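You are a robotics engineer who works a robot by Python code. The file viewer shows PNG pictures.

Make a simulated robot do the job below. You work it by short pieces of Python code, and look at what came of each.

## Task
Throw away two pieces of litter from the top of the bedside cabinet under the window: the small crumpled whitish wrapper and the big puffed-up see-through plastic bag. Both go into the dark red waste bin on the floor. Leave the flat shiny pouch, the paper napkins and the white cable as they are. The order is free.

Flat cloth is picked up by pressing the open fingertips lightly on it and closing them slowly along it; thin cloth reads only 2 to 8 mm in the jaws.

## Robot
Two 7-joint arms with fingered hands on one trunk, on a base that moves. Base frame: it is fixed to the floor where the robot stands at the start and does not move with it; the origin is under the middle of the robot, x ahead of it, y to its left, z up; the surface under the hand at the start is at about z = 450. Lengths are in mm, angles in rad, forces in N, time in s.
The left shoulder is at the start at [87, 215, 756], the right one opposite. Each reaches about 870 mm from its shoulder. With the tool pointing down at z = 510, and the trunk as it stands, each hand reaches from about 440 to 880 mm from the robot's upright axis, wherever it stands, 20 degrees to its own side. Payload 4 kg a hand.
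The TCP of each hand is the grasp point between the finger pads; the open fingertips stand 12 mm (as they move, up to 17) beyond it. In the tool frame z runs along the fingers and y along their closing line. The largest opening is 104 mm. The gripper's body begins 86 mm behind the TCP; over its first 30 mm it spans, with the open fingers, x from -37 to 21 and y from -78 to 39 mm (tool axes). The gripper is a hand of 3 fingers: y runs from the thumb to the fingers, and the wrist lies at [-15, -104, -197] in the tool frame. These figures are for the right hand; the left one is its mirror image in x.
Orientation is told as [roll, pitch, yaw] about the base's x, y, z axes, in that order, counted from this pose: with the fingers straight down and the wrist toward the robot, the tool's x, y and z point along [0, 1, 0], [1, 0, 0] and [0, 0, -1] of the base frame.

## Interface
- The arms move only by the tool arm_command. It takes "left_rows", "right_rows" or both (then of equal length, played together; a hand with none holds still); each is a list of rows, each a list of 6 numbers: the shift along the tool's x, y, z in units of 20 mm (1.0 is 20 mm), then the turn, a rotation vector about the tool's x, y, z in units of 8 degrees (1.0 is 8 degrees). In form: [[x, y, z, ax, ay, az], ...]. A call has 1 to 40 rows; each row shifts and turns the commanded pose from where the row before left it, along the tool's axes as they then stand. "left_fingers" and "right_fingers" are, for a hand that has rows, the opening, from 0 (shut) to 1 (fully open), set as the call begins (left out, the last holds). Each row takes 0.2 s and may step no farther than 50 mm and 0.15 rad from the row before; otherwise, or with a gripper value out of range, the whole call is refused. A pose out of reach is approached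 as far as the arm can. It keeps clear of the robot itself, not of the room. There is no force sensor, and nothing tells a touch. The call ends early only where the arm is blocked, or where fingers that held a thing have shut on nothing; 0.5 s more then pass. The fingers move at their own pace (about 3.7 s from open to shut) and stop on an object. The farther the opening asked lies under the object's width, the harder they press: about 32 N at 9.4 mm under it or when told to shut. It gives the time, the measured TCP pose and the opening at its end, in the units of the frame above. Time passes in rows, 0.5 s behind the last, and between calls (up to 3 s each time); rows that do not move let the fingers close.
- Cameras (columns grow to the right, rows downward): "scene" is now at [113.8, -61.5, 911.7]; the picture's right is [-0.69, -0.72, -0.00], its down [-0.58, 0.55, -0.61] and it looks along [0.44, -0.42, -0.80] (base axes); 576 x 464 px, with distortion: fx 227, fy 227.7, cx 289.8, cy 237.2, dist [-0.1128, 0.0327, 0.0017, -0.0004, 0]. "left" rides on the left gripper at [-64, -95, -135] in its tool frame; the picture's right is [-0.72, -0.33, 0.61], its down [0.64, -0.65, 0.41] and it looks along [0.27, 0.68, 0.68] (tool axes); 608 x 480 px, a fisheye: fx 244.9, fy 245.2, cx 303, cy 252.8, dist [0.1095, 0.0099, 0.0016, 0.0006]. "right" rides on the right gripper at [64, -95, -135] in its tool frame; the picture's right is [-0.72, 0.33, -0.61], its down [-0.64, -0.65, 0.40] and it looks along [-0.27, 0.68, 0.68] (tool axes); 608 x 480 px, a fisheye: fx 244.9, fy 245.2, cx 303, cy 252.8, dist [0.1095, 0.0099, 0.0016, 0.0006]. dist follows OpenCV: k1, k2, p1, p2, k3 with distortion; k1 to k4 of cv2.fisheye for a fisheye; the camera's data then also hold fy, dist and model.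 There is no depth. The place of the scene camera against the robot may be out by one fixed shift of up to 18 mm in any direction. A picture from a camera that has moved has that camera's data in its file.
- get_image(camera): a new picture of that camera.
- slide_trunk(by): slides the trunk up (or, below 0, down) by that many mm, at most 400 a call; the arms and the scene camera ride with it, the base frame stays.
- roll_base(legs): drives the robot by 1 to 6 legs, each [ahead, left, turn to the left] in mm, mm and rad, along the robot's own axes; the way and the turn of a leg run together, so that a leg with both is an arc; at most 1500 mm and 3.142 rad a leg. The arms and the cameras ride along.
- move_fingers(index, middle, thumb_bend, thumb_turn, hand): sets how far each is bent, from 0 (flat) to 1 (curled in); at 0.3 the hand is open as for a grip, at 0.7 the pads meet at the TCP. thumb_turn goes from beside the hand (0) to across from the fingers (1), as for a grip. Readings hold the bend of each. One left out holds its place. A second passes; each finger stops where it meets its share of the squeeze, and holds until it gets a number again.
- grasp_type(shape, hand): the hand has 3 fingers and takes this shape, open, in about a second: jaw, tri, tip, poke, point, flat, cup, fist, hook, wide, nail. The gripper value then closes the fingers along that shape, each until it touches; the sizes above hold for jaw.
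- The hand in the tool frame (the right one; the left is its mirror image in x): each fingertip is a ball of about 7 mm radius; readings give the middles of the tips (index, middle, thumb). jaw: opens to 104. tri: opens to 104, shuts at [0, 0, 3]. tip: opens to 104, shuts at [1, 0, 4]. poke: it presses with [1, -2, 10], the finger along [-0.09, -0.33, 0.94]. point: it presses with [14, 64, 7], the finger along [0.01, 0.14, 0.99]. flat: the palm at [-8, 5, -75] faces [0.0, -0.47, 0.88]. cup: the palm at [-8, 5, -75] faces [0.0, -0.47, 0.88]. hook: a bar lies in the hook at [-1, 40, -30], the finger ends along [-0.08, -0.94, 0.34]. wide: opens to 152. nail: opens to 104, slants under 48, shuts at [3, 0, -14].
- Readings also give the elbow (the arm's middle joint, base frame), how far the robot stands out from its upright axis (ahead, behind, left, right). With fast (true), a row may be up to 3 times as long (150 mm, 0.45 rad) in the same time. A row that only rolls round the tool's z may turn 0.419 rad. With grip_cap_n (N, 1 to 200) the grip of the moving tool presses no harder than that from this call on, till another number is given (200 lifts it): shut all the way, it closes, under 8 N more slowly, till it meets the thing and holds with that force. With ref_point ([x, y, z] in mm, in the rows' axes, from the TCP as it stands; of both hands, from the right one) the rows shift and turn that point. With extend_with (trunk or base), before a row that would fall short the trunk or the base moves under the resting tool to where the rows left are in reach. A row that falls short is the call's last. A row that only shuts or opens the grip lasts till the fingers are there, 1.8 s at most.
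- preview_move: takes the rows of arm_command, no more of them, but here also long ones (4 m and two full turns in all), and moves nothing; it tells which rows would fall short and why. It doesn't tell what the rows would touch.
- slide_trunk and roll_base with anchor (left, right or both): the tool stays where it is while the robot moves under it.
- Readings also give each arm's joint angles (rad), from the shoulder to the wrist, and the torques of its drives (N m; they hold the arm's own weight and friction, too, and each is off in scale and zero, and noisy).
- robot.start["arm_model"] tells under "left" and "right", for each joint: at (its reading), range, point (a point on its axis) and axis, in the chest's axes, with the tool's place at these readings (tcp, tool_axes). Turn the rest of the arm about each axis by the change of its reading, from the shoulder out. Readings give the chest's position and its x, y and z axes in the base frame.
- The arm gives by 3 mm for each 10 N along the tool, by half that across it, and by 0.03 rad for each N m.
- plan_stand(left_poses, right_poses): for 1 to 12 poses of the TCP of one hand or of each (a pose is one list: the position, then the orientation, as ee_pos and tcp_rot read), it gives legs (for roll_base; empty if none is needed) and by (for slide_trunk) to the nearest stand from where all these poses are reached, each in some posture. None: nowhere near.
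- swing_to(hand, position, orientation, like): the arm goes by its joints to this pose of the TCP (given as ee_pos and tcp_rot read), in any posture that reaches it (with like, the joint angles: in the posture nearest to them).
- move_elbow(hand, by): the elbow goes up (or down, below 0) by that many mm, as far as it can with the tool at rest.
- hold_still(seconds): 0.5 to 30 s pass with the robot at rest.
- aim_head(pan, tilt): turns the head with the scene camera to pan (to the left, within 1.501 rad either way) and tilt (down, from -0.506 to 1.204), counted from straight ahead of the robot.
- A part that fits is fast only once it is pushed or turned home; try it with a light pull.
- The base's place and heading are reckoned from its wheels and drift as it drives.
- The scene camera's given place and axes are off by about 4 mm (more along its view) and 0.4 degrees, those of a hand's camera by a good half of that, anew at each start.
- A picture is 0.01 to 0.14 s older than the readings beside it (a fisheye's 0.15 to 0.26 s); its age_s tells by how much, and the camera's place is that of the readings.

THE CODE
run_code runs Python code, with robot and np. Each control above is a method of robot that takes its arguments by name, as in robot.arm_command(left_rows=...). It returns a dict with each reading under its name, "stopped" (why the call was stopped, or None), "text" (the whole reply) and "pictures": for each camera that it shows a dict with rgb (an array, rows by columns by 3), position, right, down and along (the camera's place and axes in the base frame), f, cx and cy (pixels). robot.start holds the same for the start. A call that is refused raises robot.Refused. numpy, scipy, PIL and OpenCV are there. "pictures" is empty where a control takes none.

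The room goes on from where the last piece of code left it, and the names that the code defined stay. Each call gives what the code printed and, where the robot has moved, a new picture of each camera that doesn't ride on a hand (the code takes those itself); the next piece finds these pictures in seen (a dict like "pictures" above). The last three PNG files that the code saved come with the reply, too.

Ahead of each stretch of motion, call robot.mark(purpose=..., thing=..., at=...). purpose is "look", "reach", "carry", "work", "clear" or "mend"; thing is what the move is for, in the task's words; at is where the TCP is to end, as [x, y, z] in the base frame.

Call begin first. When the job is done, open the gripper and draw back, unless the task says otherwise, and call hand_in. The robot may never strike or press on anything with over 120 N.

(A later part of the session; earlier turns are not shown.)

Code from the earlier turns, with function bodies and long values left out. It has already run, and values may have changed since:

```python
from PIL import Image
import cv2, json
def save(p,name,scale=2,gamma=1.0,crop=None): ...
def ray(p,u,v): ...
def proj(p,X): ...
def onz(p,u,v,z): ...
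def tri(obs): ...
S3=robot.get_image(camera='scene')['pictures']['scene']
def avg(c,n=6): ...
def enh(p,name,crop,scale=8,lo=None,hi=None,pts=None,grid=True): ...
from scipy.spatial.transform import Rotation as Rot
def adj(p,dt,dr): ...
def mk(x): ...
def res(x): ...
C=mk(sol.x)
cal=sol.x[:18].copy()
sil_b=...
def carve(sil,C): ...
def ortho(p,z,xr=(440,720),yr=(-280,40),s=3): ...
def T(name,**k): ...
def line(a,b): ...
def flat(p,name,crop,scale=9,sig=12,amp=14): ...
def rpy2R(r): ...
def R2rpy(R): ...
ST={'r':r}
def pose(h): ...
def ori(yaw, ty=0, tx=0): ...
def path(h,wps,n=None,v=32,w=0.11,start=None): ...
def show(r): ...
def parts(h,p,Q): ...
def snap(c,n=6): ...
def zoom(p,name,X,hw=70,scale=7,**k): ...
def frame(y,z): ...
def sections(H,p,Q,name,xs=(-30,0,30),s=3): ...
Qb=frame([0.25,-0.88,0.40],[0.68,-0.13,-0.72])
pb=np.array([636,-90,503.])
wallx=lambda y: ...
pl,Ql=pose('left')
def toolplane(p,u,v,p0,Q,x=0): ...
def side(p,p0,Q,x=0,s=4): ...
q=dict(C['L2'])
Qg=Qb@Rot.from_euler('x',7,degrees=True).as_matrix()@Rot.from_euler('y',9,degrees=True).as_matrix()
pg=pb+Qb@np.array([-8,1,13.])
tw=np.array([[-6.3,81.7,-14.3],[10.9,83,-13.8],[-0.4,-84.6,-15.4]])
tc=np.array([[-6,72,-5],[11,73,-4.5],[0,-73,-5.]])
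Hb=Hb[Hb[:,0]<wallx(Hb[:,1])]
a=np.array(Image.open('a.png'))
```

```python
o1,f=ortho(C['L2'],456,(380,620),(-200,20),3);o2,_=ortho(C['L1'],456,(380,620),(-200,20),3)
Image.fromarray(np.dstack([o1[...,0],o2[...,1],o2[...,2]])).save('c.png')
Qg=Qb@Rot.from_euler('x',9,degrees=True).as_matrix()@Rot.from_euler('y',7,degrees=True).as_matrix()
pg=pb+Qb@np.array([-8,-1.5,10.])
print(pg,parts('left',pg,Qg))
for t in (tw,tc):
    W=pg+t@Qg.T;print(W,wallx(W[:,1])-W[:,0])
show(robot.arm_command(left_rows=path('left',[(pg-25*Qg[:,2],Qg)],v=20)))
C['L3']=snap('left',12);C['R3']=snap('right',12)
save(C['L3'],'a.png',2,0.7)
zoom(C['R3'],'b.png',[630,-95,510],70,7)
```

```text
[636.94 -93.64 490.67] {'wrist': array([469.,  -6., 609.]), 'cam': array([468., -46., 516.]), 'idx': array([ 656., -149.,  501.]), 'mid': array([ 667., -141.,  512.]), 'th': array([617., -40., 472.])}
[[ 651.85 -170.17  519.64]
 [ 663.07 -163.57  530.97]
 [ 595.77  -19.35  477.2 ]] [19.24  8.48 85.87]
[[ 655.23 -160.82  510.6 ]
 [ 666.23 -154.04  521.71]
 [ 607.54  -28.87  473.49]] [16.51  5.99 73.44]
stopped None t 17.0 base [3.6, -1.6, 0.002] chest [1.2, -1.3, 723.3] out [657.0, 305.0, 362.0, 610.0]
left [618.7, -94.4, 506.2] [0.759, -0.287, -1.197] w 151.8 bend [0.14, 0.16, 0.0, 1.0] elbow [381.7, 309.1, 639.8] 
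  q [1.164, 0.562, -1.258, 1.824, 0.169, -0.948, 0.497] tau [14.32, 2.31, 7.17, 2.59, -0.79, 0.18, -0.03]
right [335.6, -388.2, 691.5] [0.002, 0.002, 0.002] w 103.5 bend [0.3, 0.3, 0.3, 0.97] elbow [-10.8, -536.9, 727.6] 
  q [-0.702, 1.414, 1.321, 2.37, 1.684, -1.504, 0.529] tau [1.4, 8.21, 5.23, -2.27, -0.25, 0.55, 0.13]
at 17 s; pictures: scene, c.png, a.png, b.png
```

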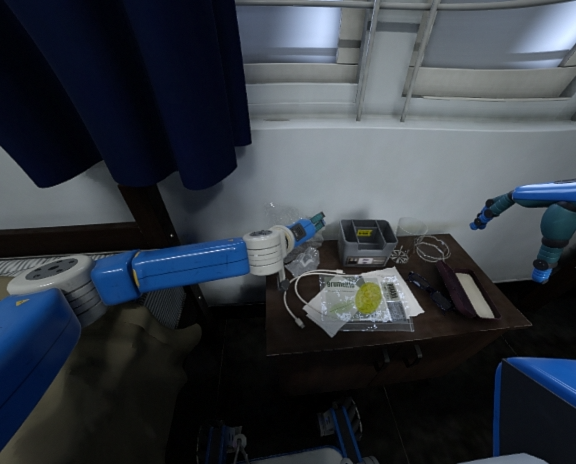

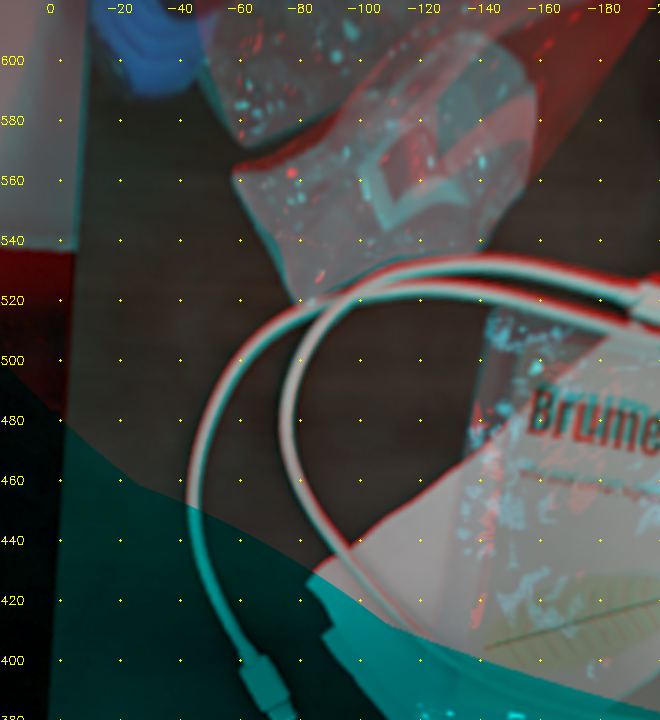

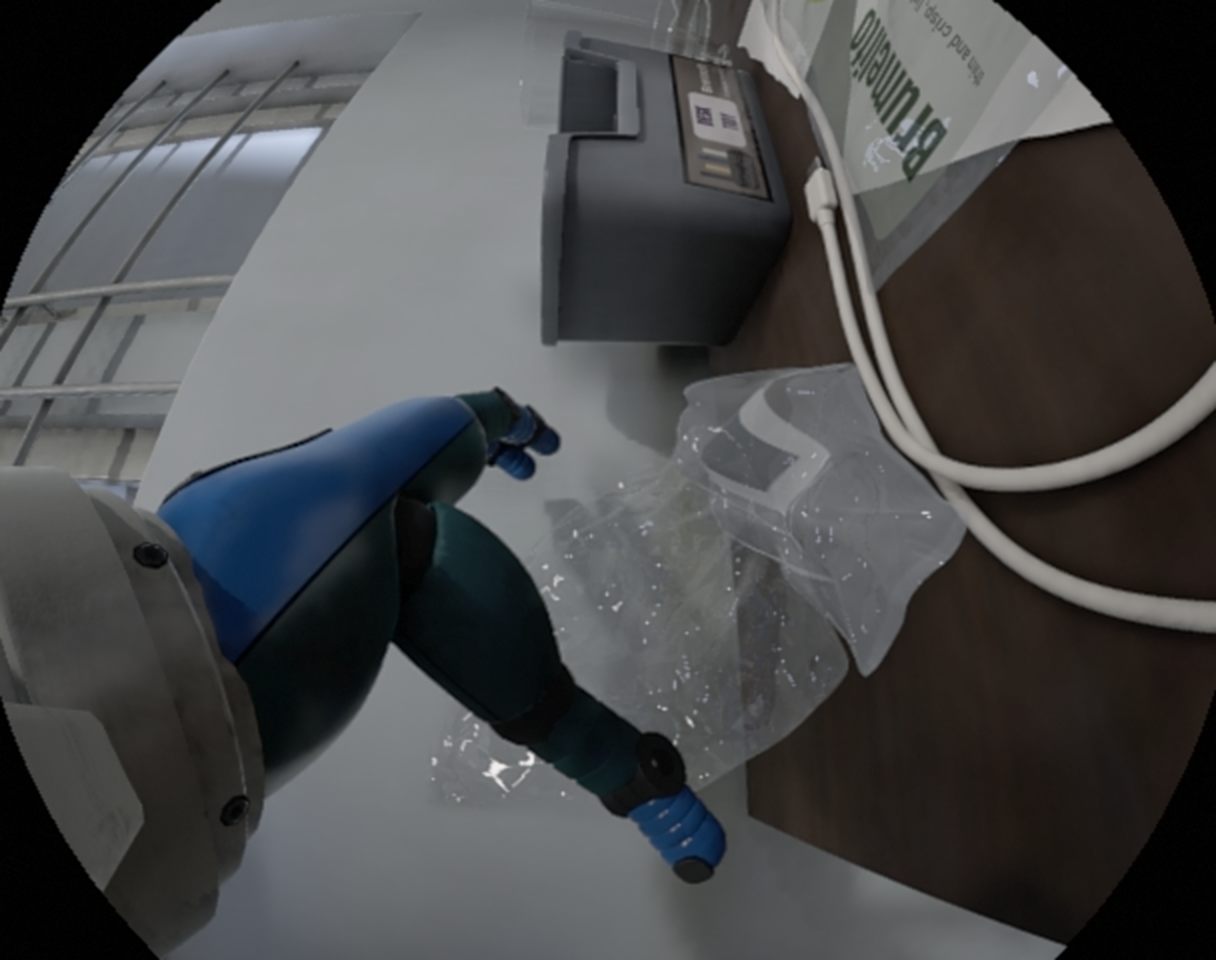

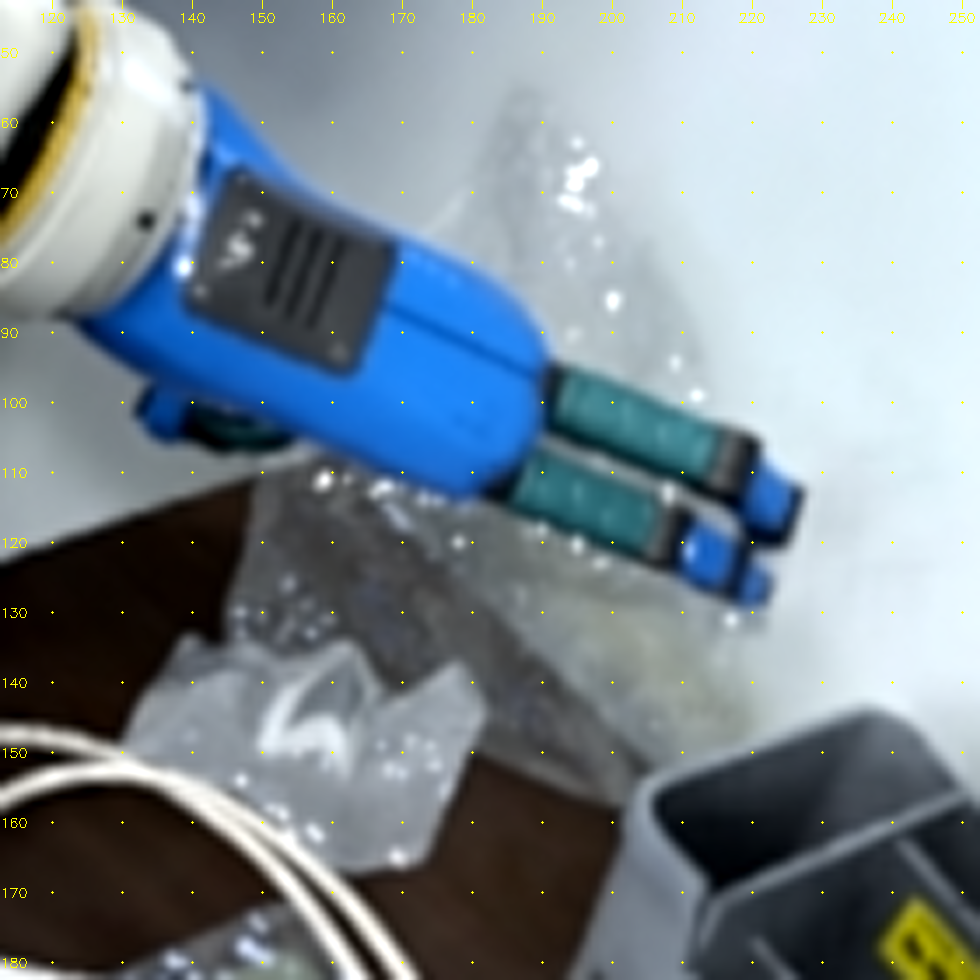

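```python
enh(C['L3'],'a.png',(235,195,375,325),7,lo=45,hi=115)
def curve(c1,poly1,c2,poly2):
    out=[]
    P2=np.array(poly2,float);t=np.linspace(0,len(P2)-1,200);P2=np.stack([np.interp(t,range(len(P2)),P2[:,i]) for i in (0,1)],1)
    for uv in poly1:
        best=min((tri([(C[c1],*uv),(C[c2],*w)]) for w in P2),key=lambda r:sum(r[1]))
        out.append(np.r_[best[0],sum(best[1])])
    return np.array(out)
l2=[(335,295),(350,285),(360,280),(370,276),(380,272.5)]
for c,poly in [('R',[(207,78),(212,89),(216,108),(218,130),(220,146)]),('S',[(290,205.5),(298,209),(308,218),(315,227),(321,234),(323.5,239.5)]),('L1',[(275,293),(285,288),(305,280),(322,274),(332,268)]),('L',[(392,297),(400,292),(412,289),(424,288),(437,289),(444,295)])]:
    X=curve('L2',l2,c,poly);print(c);print(np.c_[X,(X[:,:3]-pg)@Qg])
print('left seam')
l3=[(424,335),(400,363),(373,382),(345,396)]
for c,poly in [('R',[(145,135),(145,129),(150,110),(157,100),(165,88),(172,77)]),('L',[(420,345),(411,342),(398,338),(390,330),(384,317)])]:
    X=curve('L3',l3,c,poly);print(c);print(np.c_[X,(X[:,:3]-pg)@Qg])
```

```text
R
[[ 667.6  -135.1   544.2     0.2    35.12   62.97  -18.06]
 [ 664.1  -150.9   526.1     0.2    14.01   70.69   -8.89]
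 [ 663.6  -160.6   512.7     0.2     0.54   75.36   -0.48]
 [ 664.7  -170.    498.2     0.2   -12.55   80.03    9.85]
 [ 666.8  -179.8   482.1     0.2   -26.26   84.95   21.99]]
S
[[ 660.6  -131.6   546.1     0.     33.71   57.91  -24.17]
 [ 656.   -146.5   528.8     0.2    12.86   64.66  -16.28]
 [ 654.6  -155.    516.3     0.4    -0.02   68.21   -9.07]
 [ 655.5  -164.1   502.2     0.4   -12.83   72.64    0.86]
 [ 658.8  -174.5   486.      0.2   -26.16   78.49   13.88]]
L1
[[ 664.3  -133.4   545.1     0.     34.48   60.54  -20.94]
 [ 655.8  -146.1   529.      0.2    13.05   64.29  -16.54]
 [ 653.   -154.1   516.8     0.2    -0.26   66.98  -10.51]
 [ 651.7  -161.8   503.7     0.2   -13.11   69.67   -2.76]
 [ 652.3  -170.3   489.1     0.    -26.17   73.33    7.34]]
L
[[ 669.7  -136.    543.8     0.2    35.73   64.4   -16.34]
 [ 665.6  -151.9   525.7     0.2    14.21   72.     -7.6 ]
 [ 663.7  -160.5   512.8     0.2     0.71   75.34   -0.48]
 [ 661.6  -167.8   499.5     0.4   -12.58   77.34    6.87]
 [ 659.8  -175.2   485.5     0.2   -26.2    79.33   14.9 ]]
left seam
R
[[575.4  -62.4  449.9    0.   -50.01 -61.17 -13.51]
 [588.9  -48.4  459.9    0.2  -28.98 -66.04 -10.  ]
 [602.   -38.2  472.6    0.    -8.12 -66.9   -8.9 ]
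 [620.5  -29.2  485.5    0.2   15.59 -64.72  -4.16]]
L
[[572.8  -61.8  451.7    0.6  -50.13 -62.11 -16.58]
 [589.5  -48.4  459.7    0.   -28.75 -65.88  -9.44]
 [601.4  -38.2  472.9    0.    -8.29 -67.03  -9.54]
 [676.3  -23.2  470.2    0.    41.99 -54.65  46.68]]
at 17 s; pictures: a.png
```

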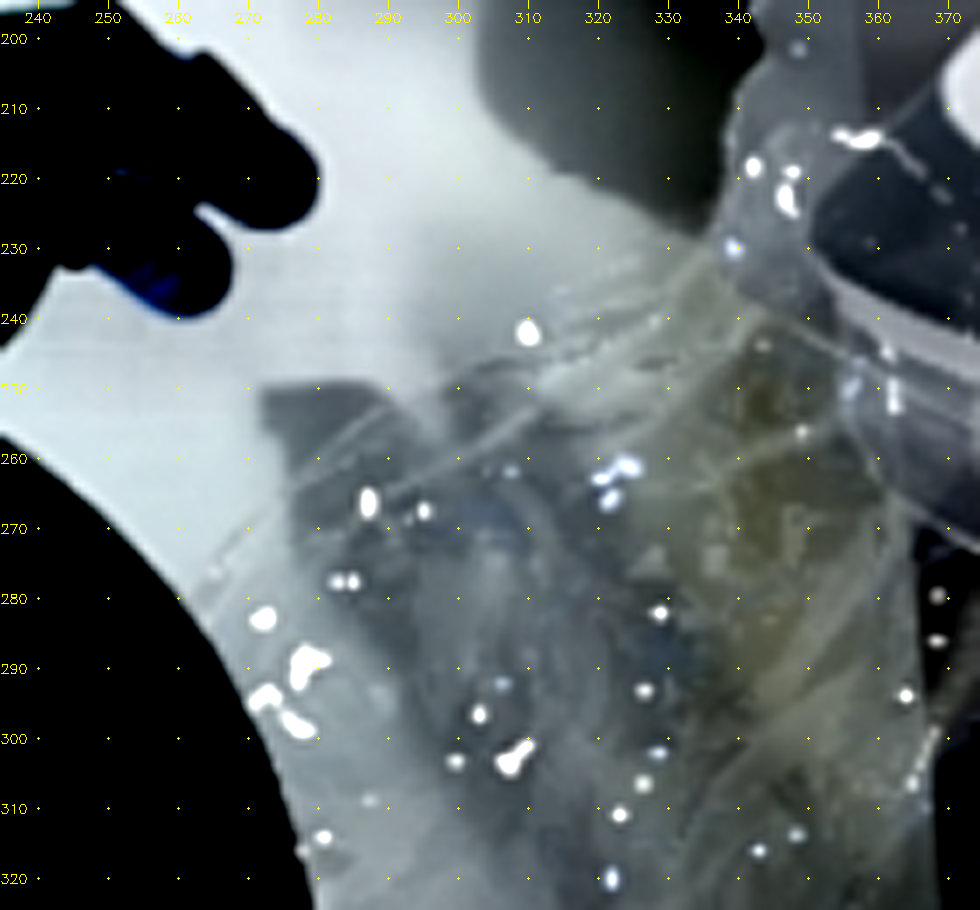

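```python
Qg2=Qg@Rot.from_euler('x',-2.5,degrees=True).as_matrix()@Rot.from_euler('z',-3,degrees=True).as_matrix()
pg2=pg+Qg@np.array([3,0,0.])
W=pg2+tc@Qg2.T;gap=(wallx(W[:,1])-W[:,0]).min();pg2=pg2+Qg2[:,2]*(gap-7)/Qg2[0,2]
# keep the thumb deep: pivot about the finger tips
piv=pg2+Qg2@tc[1];Qg2=Qg2@Rot.from_euler('x',-2,degrees=True).as_matrix();pg2=piv-Qg2@tc[1]
print(pg2,parts('left',pg2,Qg2))
for t in (tw,tc):
    W=pg2+t@Qg2.T;print(W,wallx(W[:,1])-W[:,0],(W-pg)@Qg)
show(robot.arm_command(left_rows=path('left',[(pg2,Qg2)],n=4)))
C['L4']=snap('left');save(C['L4'],'a.png',2,0.7)
```

```text
[638.39 -92.48 493.12] {'wrist': array([467.,   7., 597.]), 'cam': array([470., -41., 508.]), 'idx': array([ 656., -147.,  509.]), 'mid': array([ 667., -138.,  519.]), 'th': array([620., -40., 470.])}
[[ 650.92 -166.46  529.02]
 [ 661.82 -159.08  540.17]
 [ 599.01  -19.06  471.83]] [20.43 10.05 82.66] [[  0.97  80.72 -21.28]
 [ 18.21  81.15 -20.85]
 [ -1.84 -85.24  -9.33]]
[[ 654.79 -157.96  519.35]
 [ 665.48 -150.41  530.27]
 [ 610.74  -29.02  469.4 ]] [17.15  7.   70.23] [[  0.78  71.78 -11.25]
 [ 17.81  71.92 -10.79]
 [ -0.82 -72.89   0.13]]
stopped None t 18.3 base [3.6, -1.6, 0.002] chest [1.2, -1.2, 723.3] out [674.0, 305.0, 372.0, 610.0]
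left [637.6, -94.7, 494.2] [0.756, -0.38, -1.209] w 151.8 bend [0.14, 0.16, 0.0, 1.0] elbow [371.6, 313.6, 616.6] 
  q [1.086, 0.557, -1.227, 1.758, 0.044, -0.817, 0.553] tau [15.27, 3.25, 7.54, 2.26, -0.55, 0.23, -0.17]
right [335.5, -388.1, 691.5] [0.002, 0.002, 0.002] w 103.5 bend [0.3, 0.3, 0.3, 0.97] elbow [-10.8, -536.9, 727.6] 
  q [-0.702, 1.414, 1.321, 2.37, 1.684, -1.504, 0.529] tau [1.27, 7.51, 5.11, -2.35, -0.27, 0.55, 0.13]
at 18 s; pictures: scene, a.png
```

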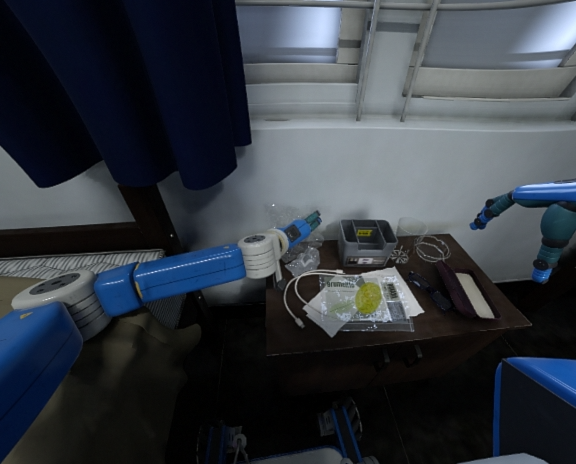

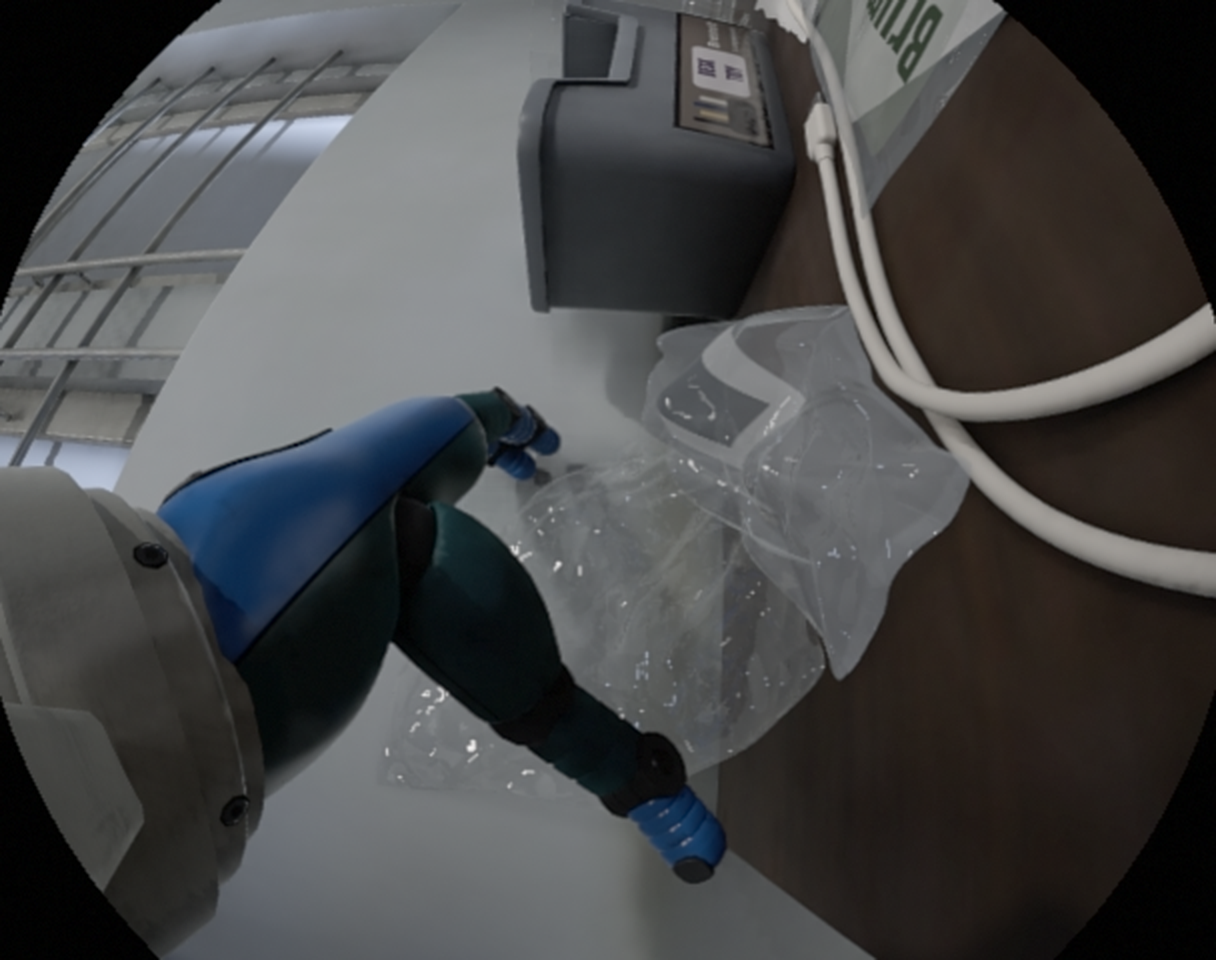

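```python
Z=[0,0,0,0,0,0]
show(robot.arm_command(left_rows=[Z]*2,left_fingers=0.55,grip_cap_n=8))
print(ST['r']['left_fingertips'])
C['L5']=snap('left');save(C['L5'],'a.png',2,0.7)
C['R5']=snap('right');zoom(C['R5'],'b.png',[630,-95,510],70,7)
```

```text
stopped None t 20.7 base [3.6, -1.6, 0.002] chest [1.2, -1.2, 723.3] out [673.0, 305.0, 372.0, 610.0]
left [638.7, -93.8, 494.8] [0.756, -0.38, -1.209] w 79.7 bend [0.45, 0.44, 0.35, 0.98] elbow [375.9, 314.1, 619.3] 
  q [1.086, 0.557, -1.227, 1.756, 0.045, -0.815, 0.553] tau [14.46, 2.17, 7.21, 2.92, -0.66, 0.21, -0.06]
right [335.6, -388.1, 691.5] [0.002, 0.002, 0.002] w 103.5 bend [0.3, 0.3, 0.3, 0.97] elbow [-10.8, -536.9, 727.6] 
  q [-0.702, 1.414, 1.321, 2.37, 1.684, -1.504, 0.529] tau [1.36, 7.4, 5.16, -2.35, -0.27, 0.53, 0.12]
[[-5.4, 37.8, 5.6], [10.4, 39.8, 3.7], [0.4, -48.6, 4.4]]
at 21 s; pictures: scene, a.png, b.png
```

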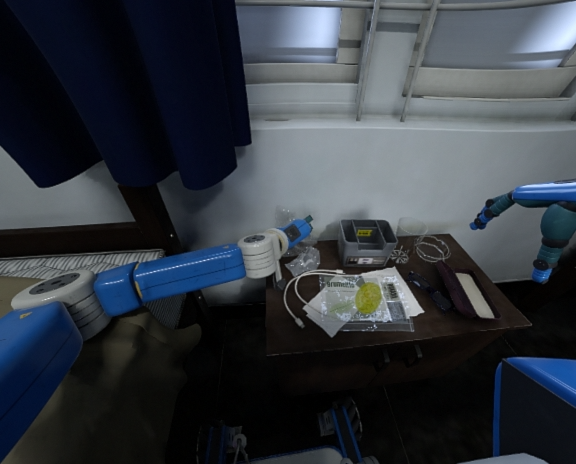

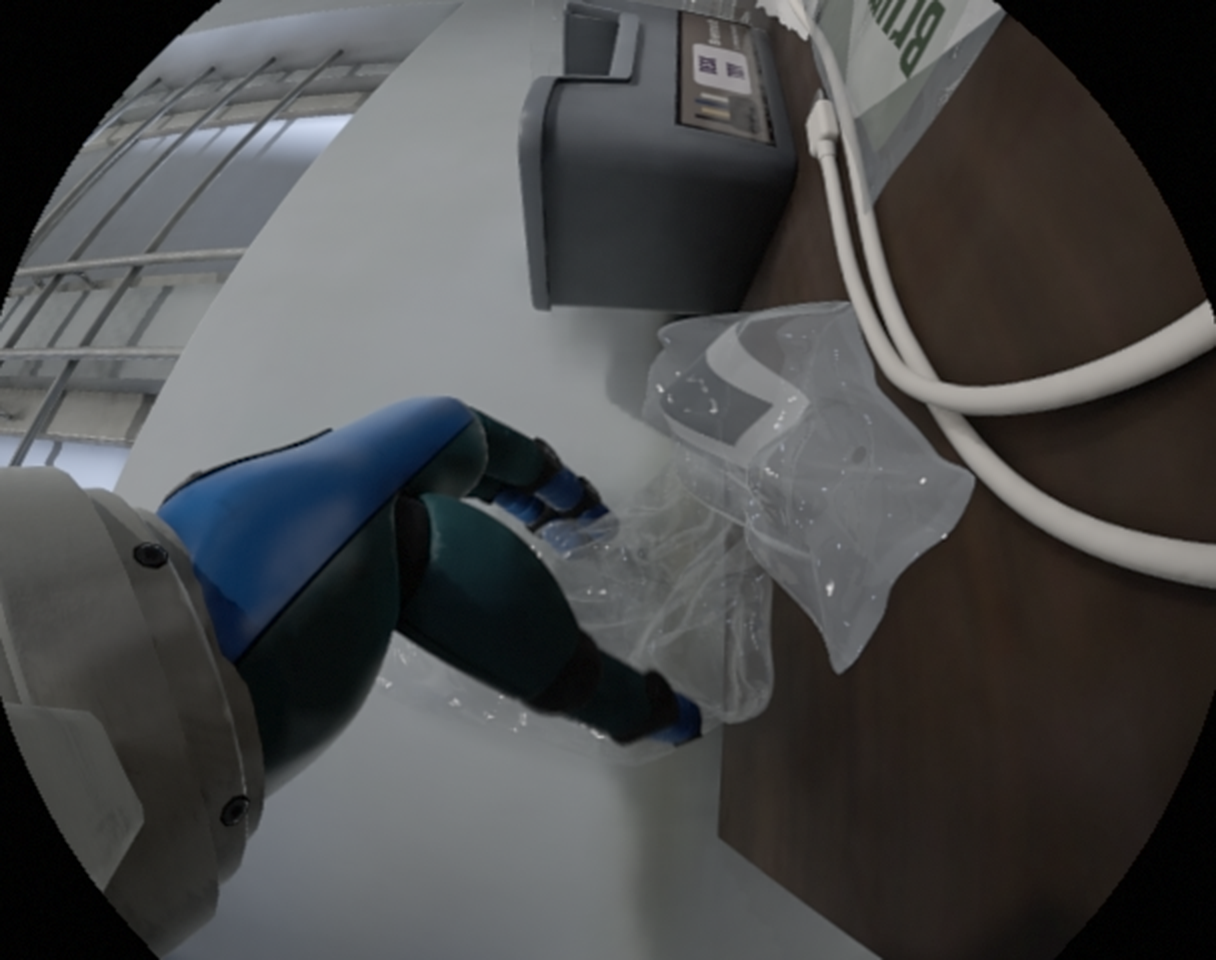

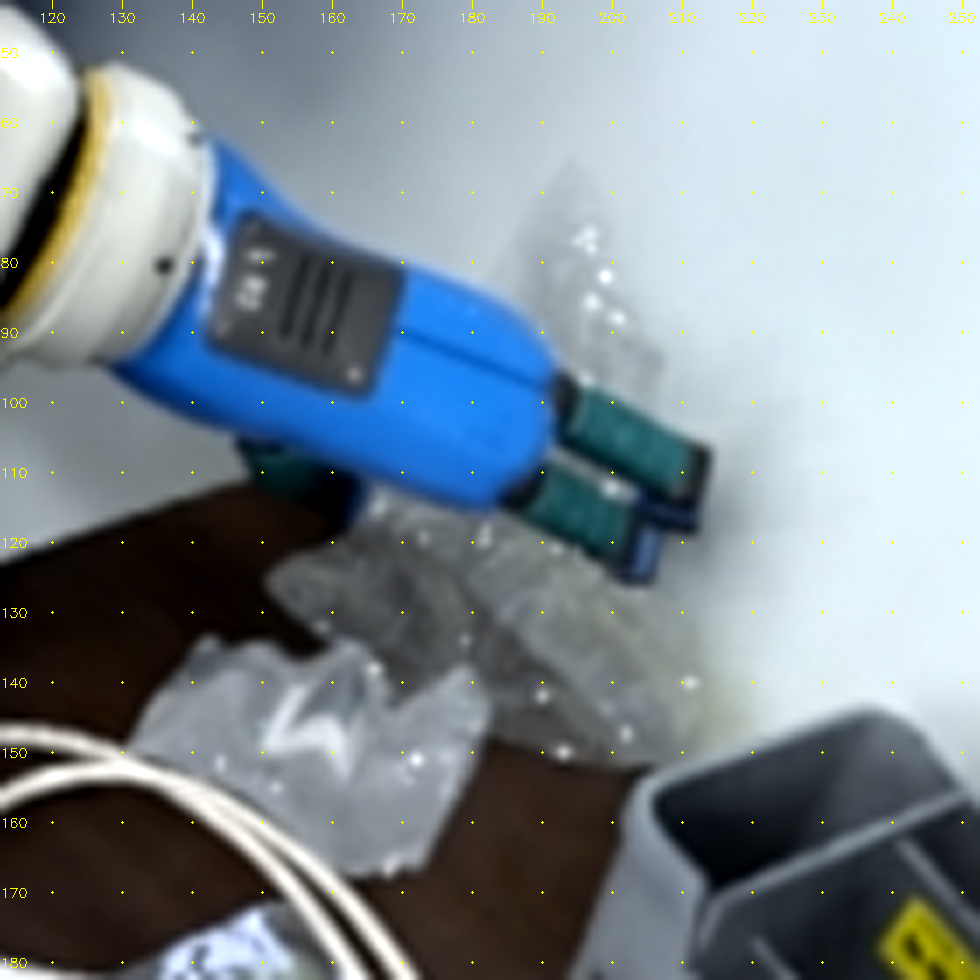

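```python
show(robot.arm_command(left_rows=[Z]*2,left_fingers=0.0,grip_cap_n=12))
print(ST['r']['left_fingertips'])
C['L5']=snap('left');save(C['L5'],'a.png',2,0.7)
C['R5']=snap('right');zoom(C['R5'],'b.png',[630,-95,510],70,7)
```

```text
stopped None t 24.7 base [3.6, -1.6, 0.002] chest [1.2, -1.3, 723.3] out [658.0, 305.0, 372.0, 610.0]
left [638.7, -93.8, 494.8] [0.756, -0.38, -1.209] w 0.5 bend [0.71, 0.72, 0.63, 1.0] elbow [375.9, 314.1, 619.3] 
  q [1.086, 0.557, -1.227, 1.756, 0.045, -0.815, 0.553] tau [14.69, 2.42, 7.38, 2.74, -0.65, 0.19, -0.13]
right [335.6, -388.1, 691.5] [0.002, 0.002, 0.002] w 103.5 bend [0.3, 0.3, 0.3, 0.97] elbow [-10.8, -536.9, 727.6] 
  q [-0.702, 1.414, 1.321, 2.37, 1.684, -1.504, 0.529] tau [1.4, 7.74, 5.3, -2.42, -0.25, 0.54, 0.14]
[[-3.4, -0.7, 3.5], [9.9, -2.0, 3.4], [-0.8, -15.8, 1.7]]
at 25 s; pictures: scene, a.png, b.png
```

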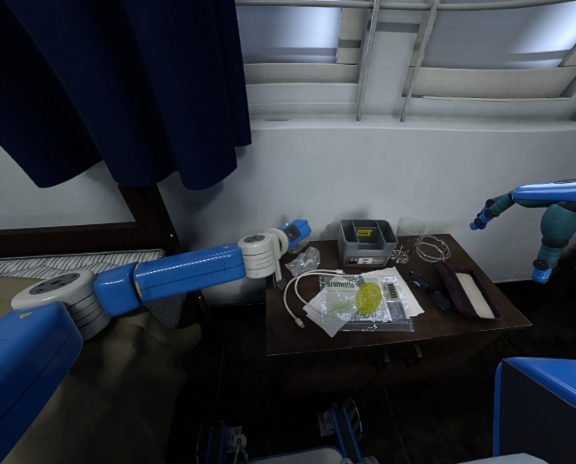

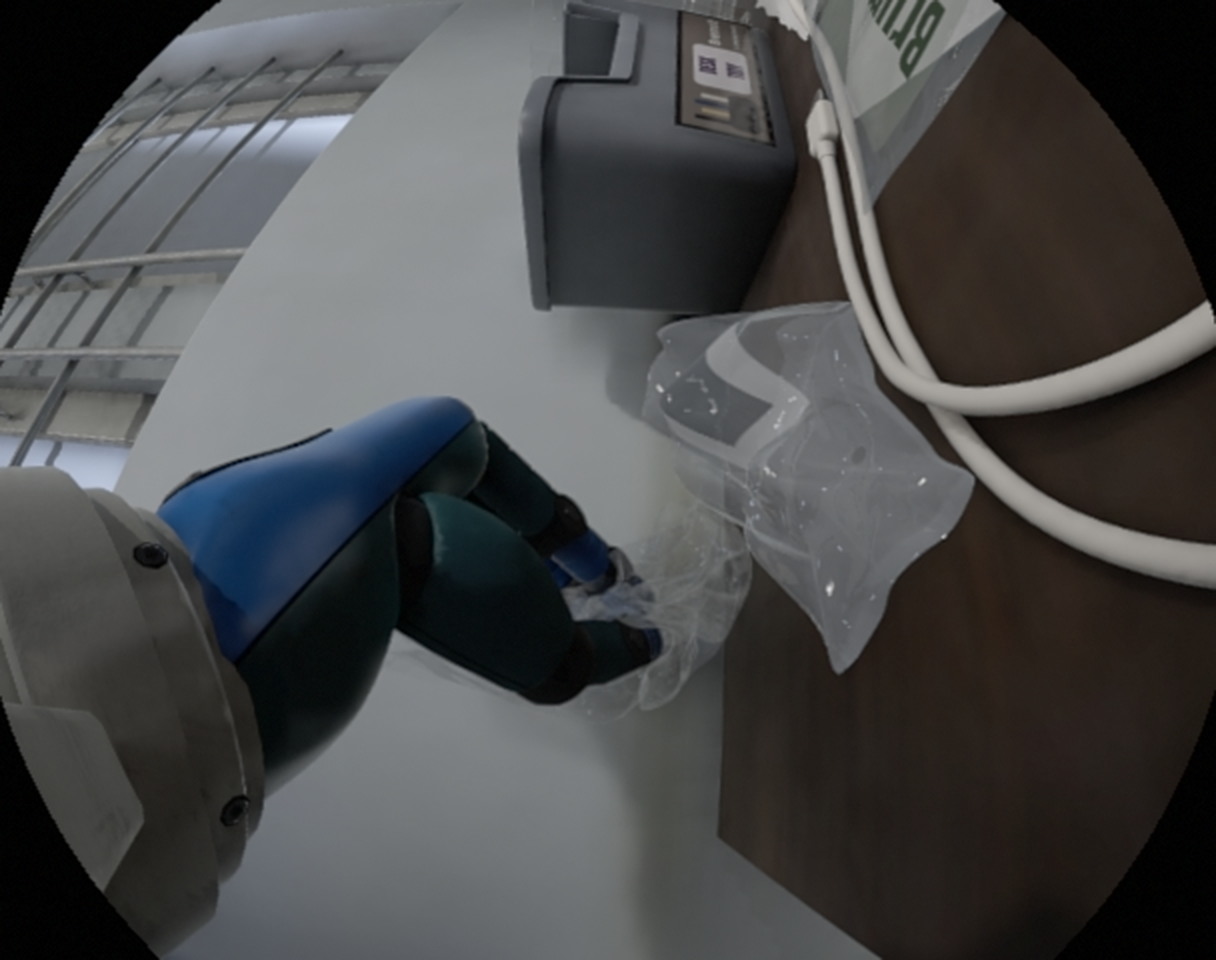

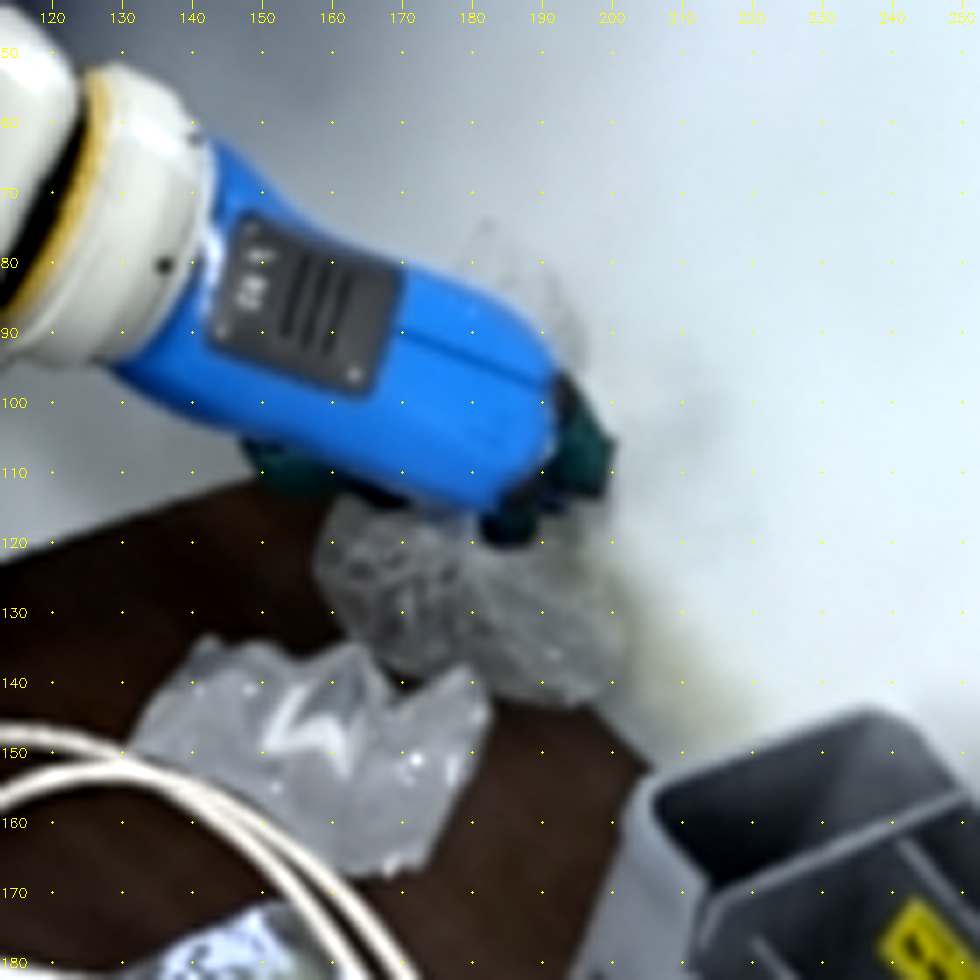

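```python
robot.mark(purpose='carry',thing='big puffed-up see-through plastic bag',at=[520,55,615])
pl,Ql=pose('left')
show(robot.arm_command(left_rows=path('left',[([625,-90,550],Ql),([592,-75,598],Ql)],v=22)))
print(ST['r']['left_fingertips'])
C['L6']=snap('left');save(C['L6'],'a.png',2,0.7)
C['R6']=snap('right');zoom(C['R6'],'b.png',[600,-95,530],80,6)
```

```text
stopped None t 26.9 base [3.6, -1.6, 0.002] chest [2.0, -1.6, 723.3] out [611.0, 305.0, 405.0, 610.0]
left [591.2, -75.3, 598.9] [0.756, -0.38, -1.209] w 0.1 bend [0.71, 0.72, 0.63, 1.0] elbow [381.4, 344.8, 683.0] 
  q [1.239, 0.71, -1.159, 2.049, 0.278, -1.023, 0.534] tau [14.57, 3.41, 7.55, 1.72, -0.66, 0.2, -0.16]
right [335.6, -388.1, 691.6] [0.002, 0.002, 0.002] w 103.5 bend [0.3, 0.3, 0.3, 0.97] elbow [-11.6, -535.3, 729.1] 
  q [-0.702, 1.414, 1.323, 2.368, 1.686, -1.506, 0.529] tau [1.3, 7.61, 5.11, -2.29, -0.26, 0.58, 0.12]
[[-1.8, -0.5, 3.1], [9.9, -2.0, 3.4], [-0.1, -16.1, 3.2]]
at 27 s; pictures: scene, a.png, b.png
```

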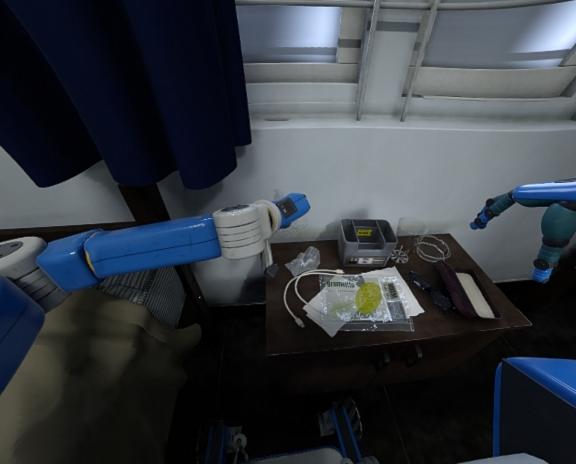

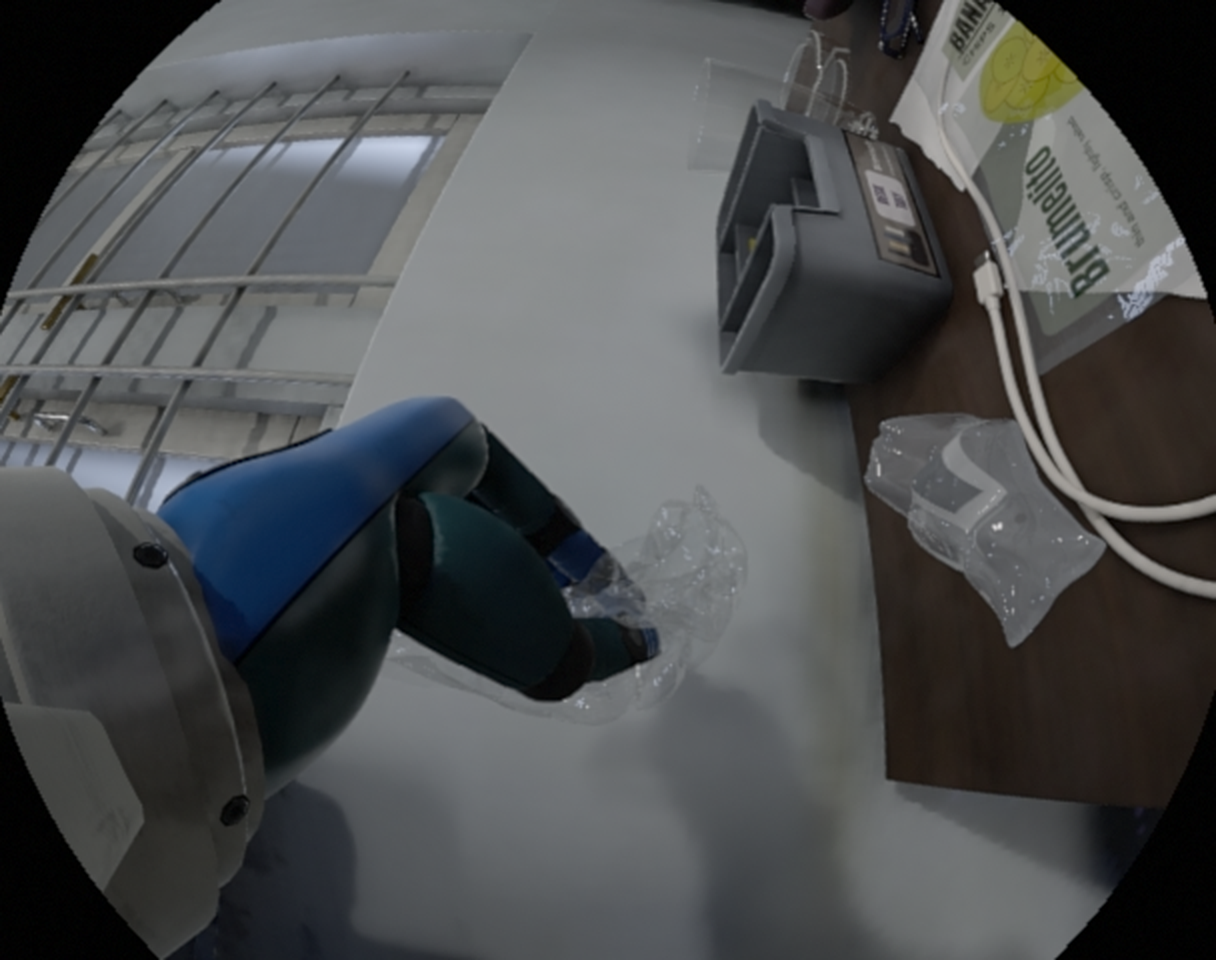

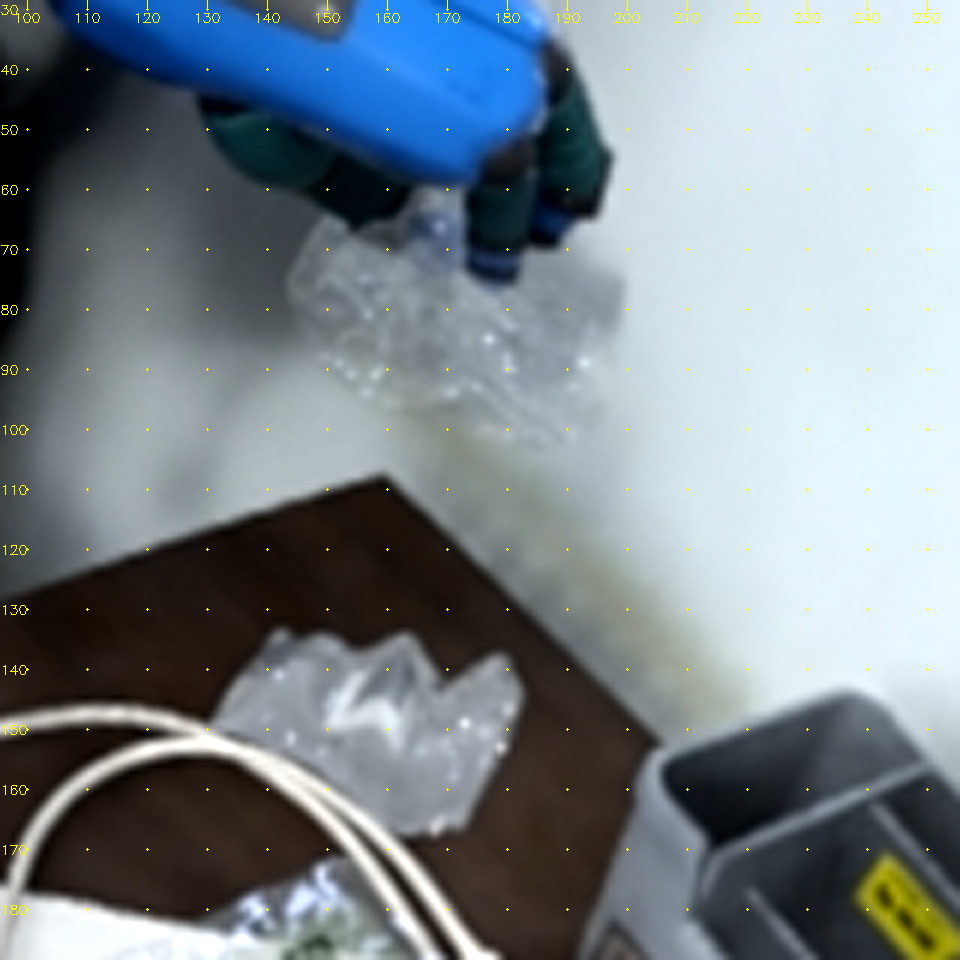

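```python
QLc=ori(-35,8,22);pLc=np.array([495,90,610.])
print(QLc,parts('left',pLc,QLc))
Qw=ori(84,-12);pw=np.array([558,-113,467.])
print(Qw,parts('right',pw,Qw))
prew=pw-85*Qw[:,2]
rr=path('right',[([500,-175,640],ori(62,-9)),(prew,Qw)],v=30)
lr=path('left',[(pLc,QLc)],n=len(rr)-5)+[Z]*5
print(len(rr))
pv=robot.preview_move(left_rows=lr+[Z],right_rows=rr+[[0,0,85/20,0,0,0]]);print(pv['text'])
```

```text
[[ 0.57  0.79 -0.23]
 [ 0.81 -0.49  0.32]
 [ 0.14 -0.37 -0.92]] {'wrist': array([467.,  90., 832.]), 'cam': array([415.,  41., 760.]), 'idx': array([537.,  57., 585.]), 'mid': array([547.,  71., 586.]), 'th': array([447., 120., 630.])}
[[-0.97  0.1   0.21]
 [ 0.1   0.99 -0.02]
 [-0.21  0.   -0.98]] {'wrist': array([ 521., -214.,  663.]), 'cam': array([ 458., -198.,  586.]), 'idx': array([559., -54., 463.]), 'mid': array([576., -56., 465.]), 'th': array([ 552., -173.,  465.])}
16
every row is in reach
left fingertips at the last pose, as now bent (base frame): [[492.0, 91.0, 606.0], [498.0, 101.0, 608.0], [481.0, 100.0, 612.0]]
right fingertips at the last pose, as now bent (base frame): [[559.0, -54.0, 463.0], [576.0, -55.0, 465.0], [553.0, -171.0, 465.0]]
at 27 s; pictures: scene
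```

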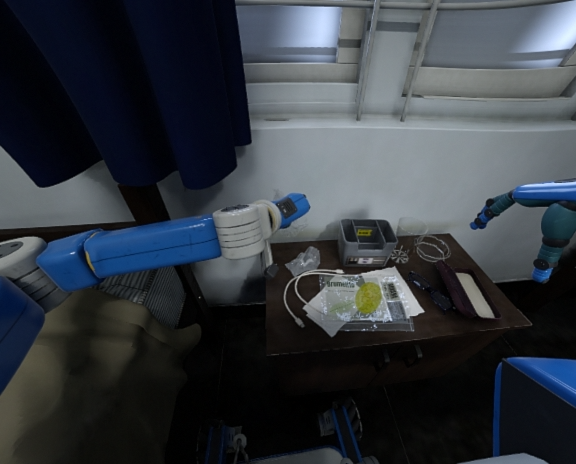

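```python
QLc=ori(-38,14,-15);pLc=np.array([495,85,610.])
print(QLc,parts('left',pLc,QLc))
lr=path('left',[(pLc,QLc)],n=len(rr)-5)+[Z]*5
pv=robot.preview_move(left_rows=lr,right_rows=rr);print(pv['text'])
if 'every row is in reach' in pv['text']:
    robot.mark(purpose='reach',thing='small crumpled whitish wrapper',at=pw.tolist())
    show(robot.arm_command(left_rows=lr,right_rows=rr))
    C['R7']=snap('right');save(C['R7'],'a.png',2,0.7)
    C['L7']=snap('left');save(C['L7'],'b.png',2,0.7)
    o1,f=ortho(C['R7'],462,(480,640),(-220,-20),3);o2,_=ortho(C['L6'],462,(480,640),(-220,-20),3)
    for o in (o1,o2):
        for k,v in parts('right',pw,Qw).items(): cv2.circle(o,f(*v[:2]),21,(255,0,0),1)
    Image.fromarray(np.hstack([o1,o2])).save('c.png')
```

```text
[[ 0.6   0.72  0.35]
 [ 0.76 -0.64  0.02]
 [ 0.24  0.25 -0.94]] {'wrist': array([360., 159., 772.]), 'cam': array([341.,  94., 697.]), 'idx': array([535.,  42., 621.]), 'mid': array([546.,  56., 624.]), 'th': array([452., 124., 593.])}
every row is in reach
left fingertips at the last pose, as now bent (base frame): [[494.0, 85.0, 605.0], [500.0, 95.0, 607.0], [484.0, 96.0, 601.0]]
right fingertips at the last pose, as now bent (base frame): [[542.0, -52.0, 546.0], [559.0, -53.0, 548.0], [535.0, -169.0, 548.0]]
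stopped None t 32.4 base [3.6, -1.6, 0.002] chest [1.7, 0.5, 724.4] out [568.0, 304.0, 540.0, 523.0]
left [494.8, 86.2, 608.4] [0.252, -0.256, -0.727] w 0.1 bend [0.71, 0.72, 0.63, 1.0] elbow [287.6, 473.2, 728.9] 
  q [1.1, 1.204, -0.867, 2.433, 0.862, -1.189, 0.78] tau [11.0, 4.65, 6.21, 0.03, -0.63, 0.35, -0.14]
right [540.4, -110.9, 549.7] [-0.213, 0.004, 1.465] w 103.6 bend [0.3, 0.3, 0.3, 0.97] elbow [306.7, -447.0, 649.7] 
  q [0.894, 0.983, -0.632, 1.922, 1.529, -1.244, -0.574] tau [15.14, 5.27, 6.77, 1.34, 0.1, 0.48, 0.18]
at 32 s; pictures: scene, a.png, b.png, c.png
```

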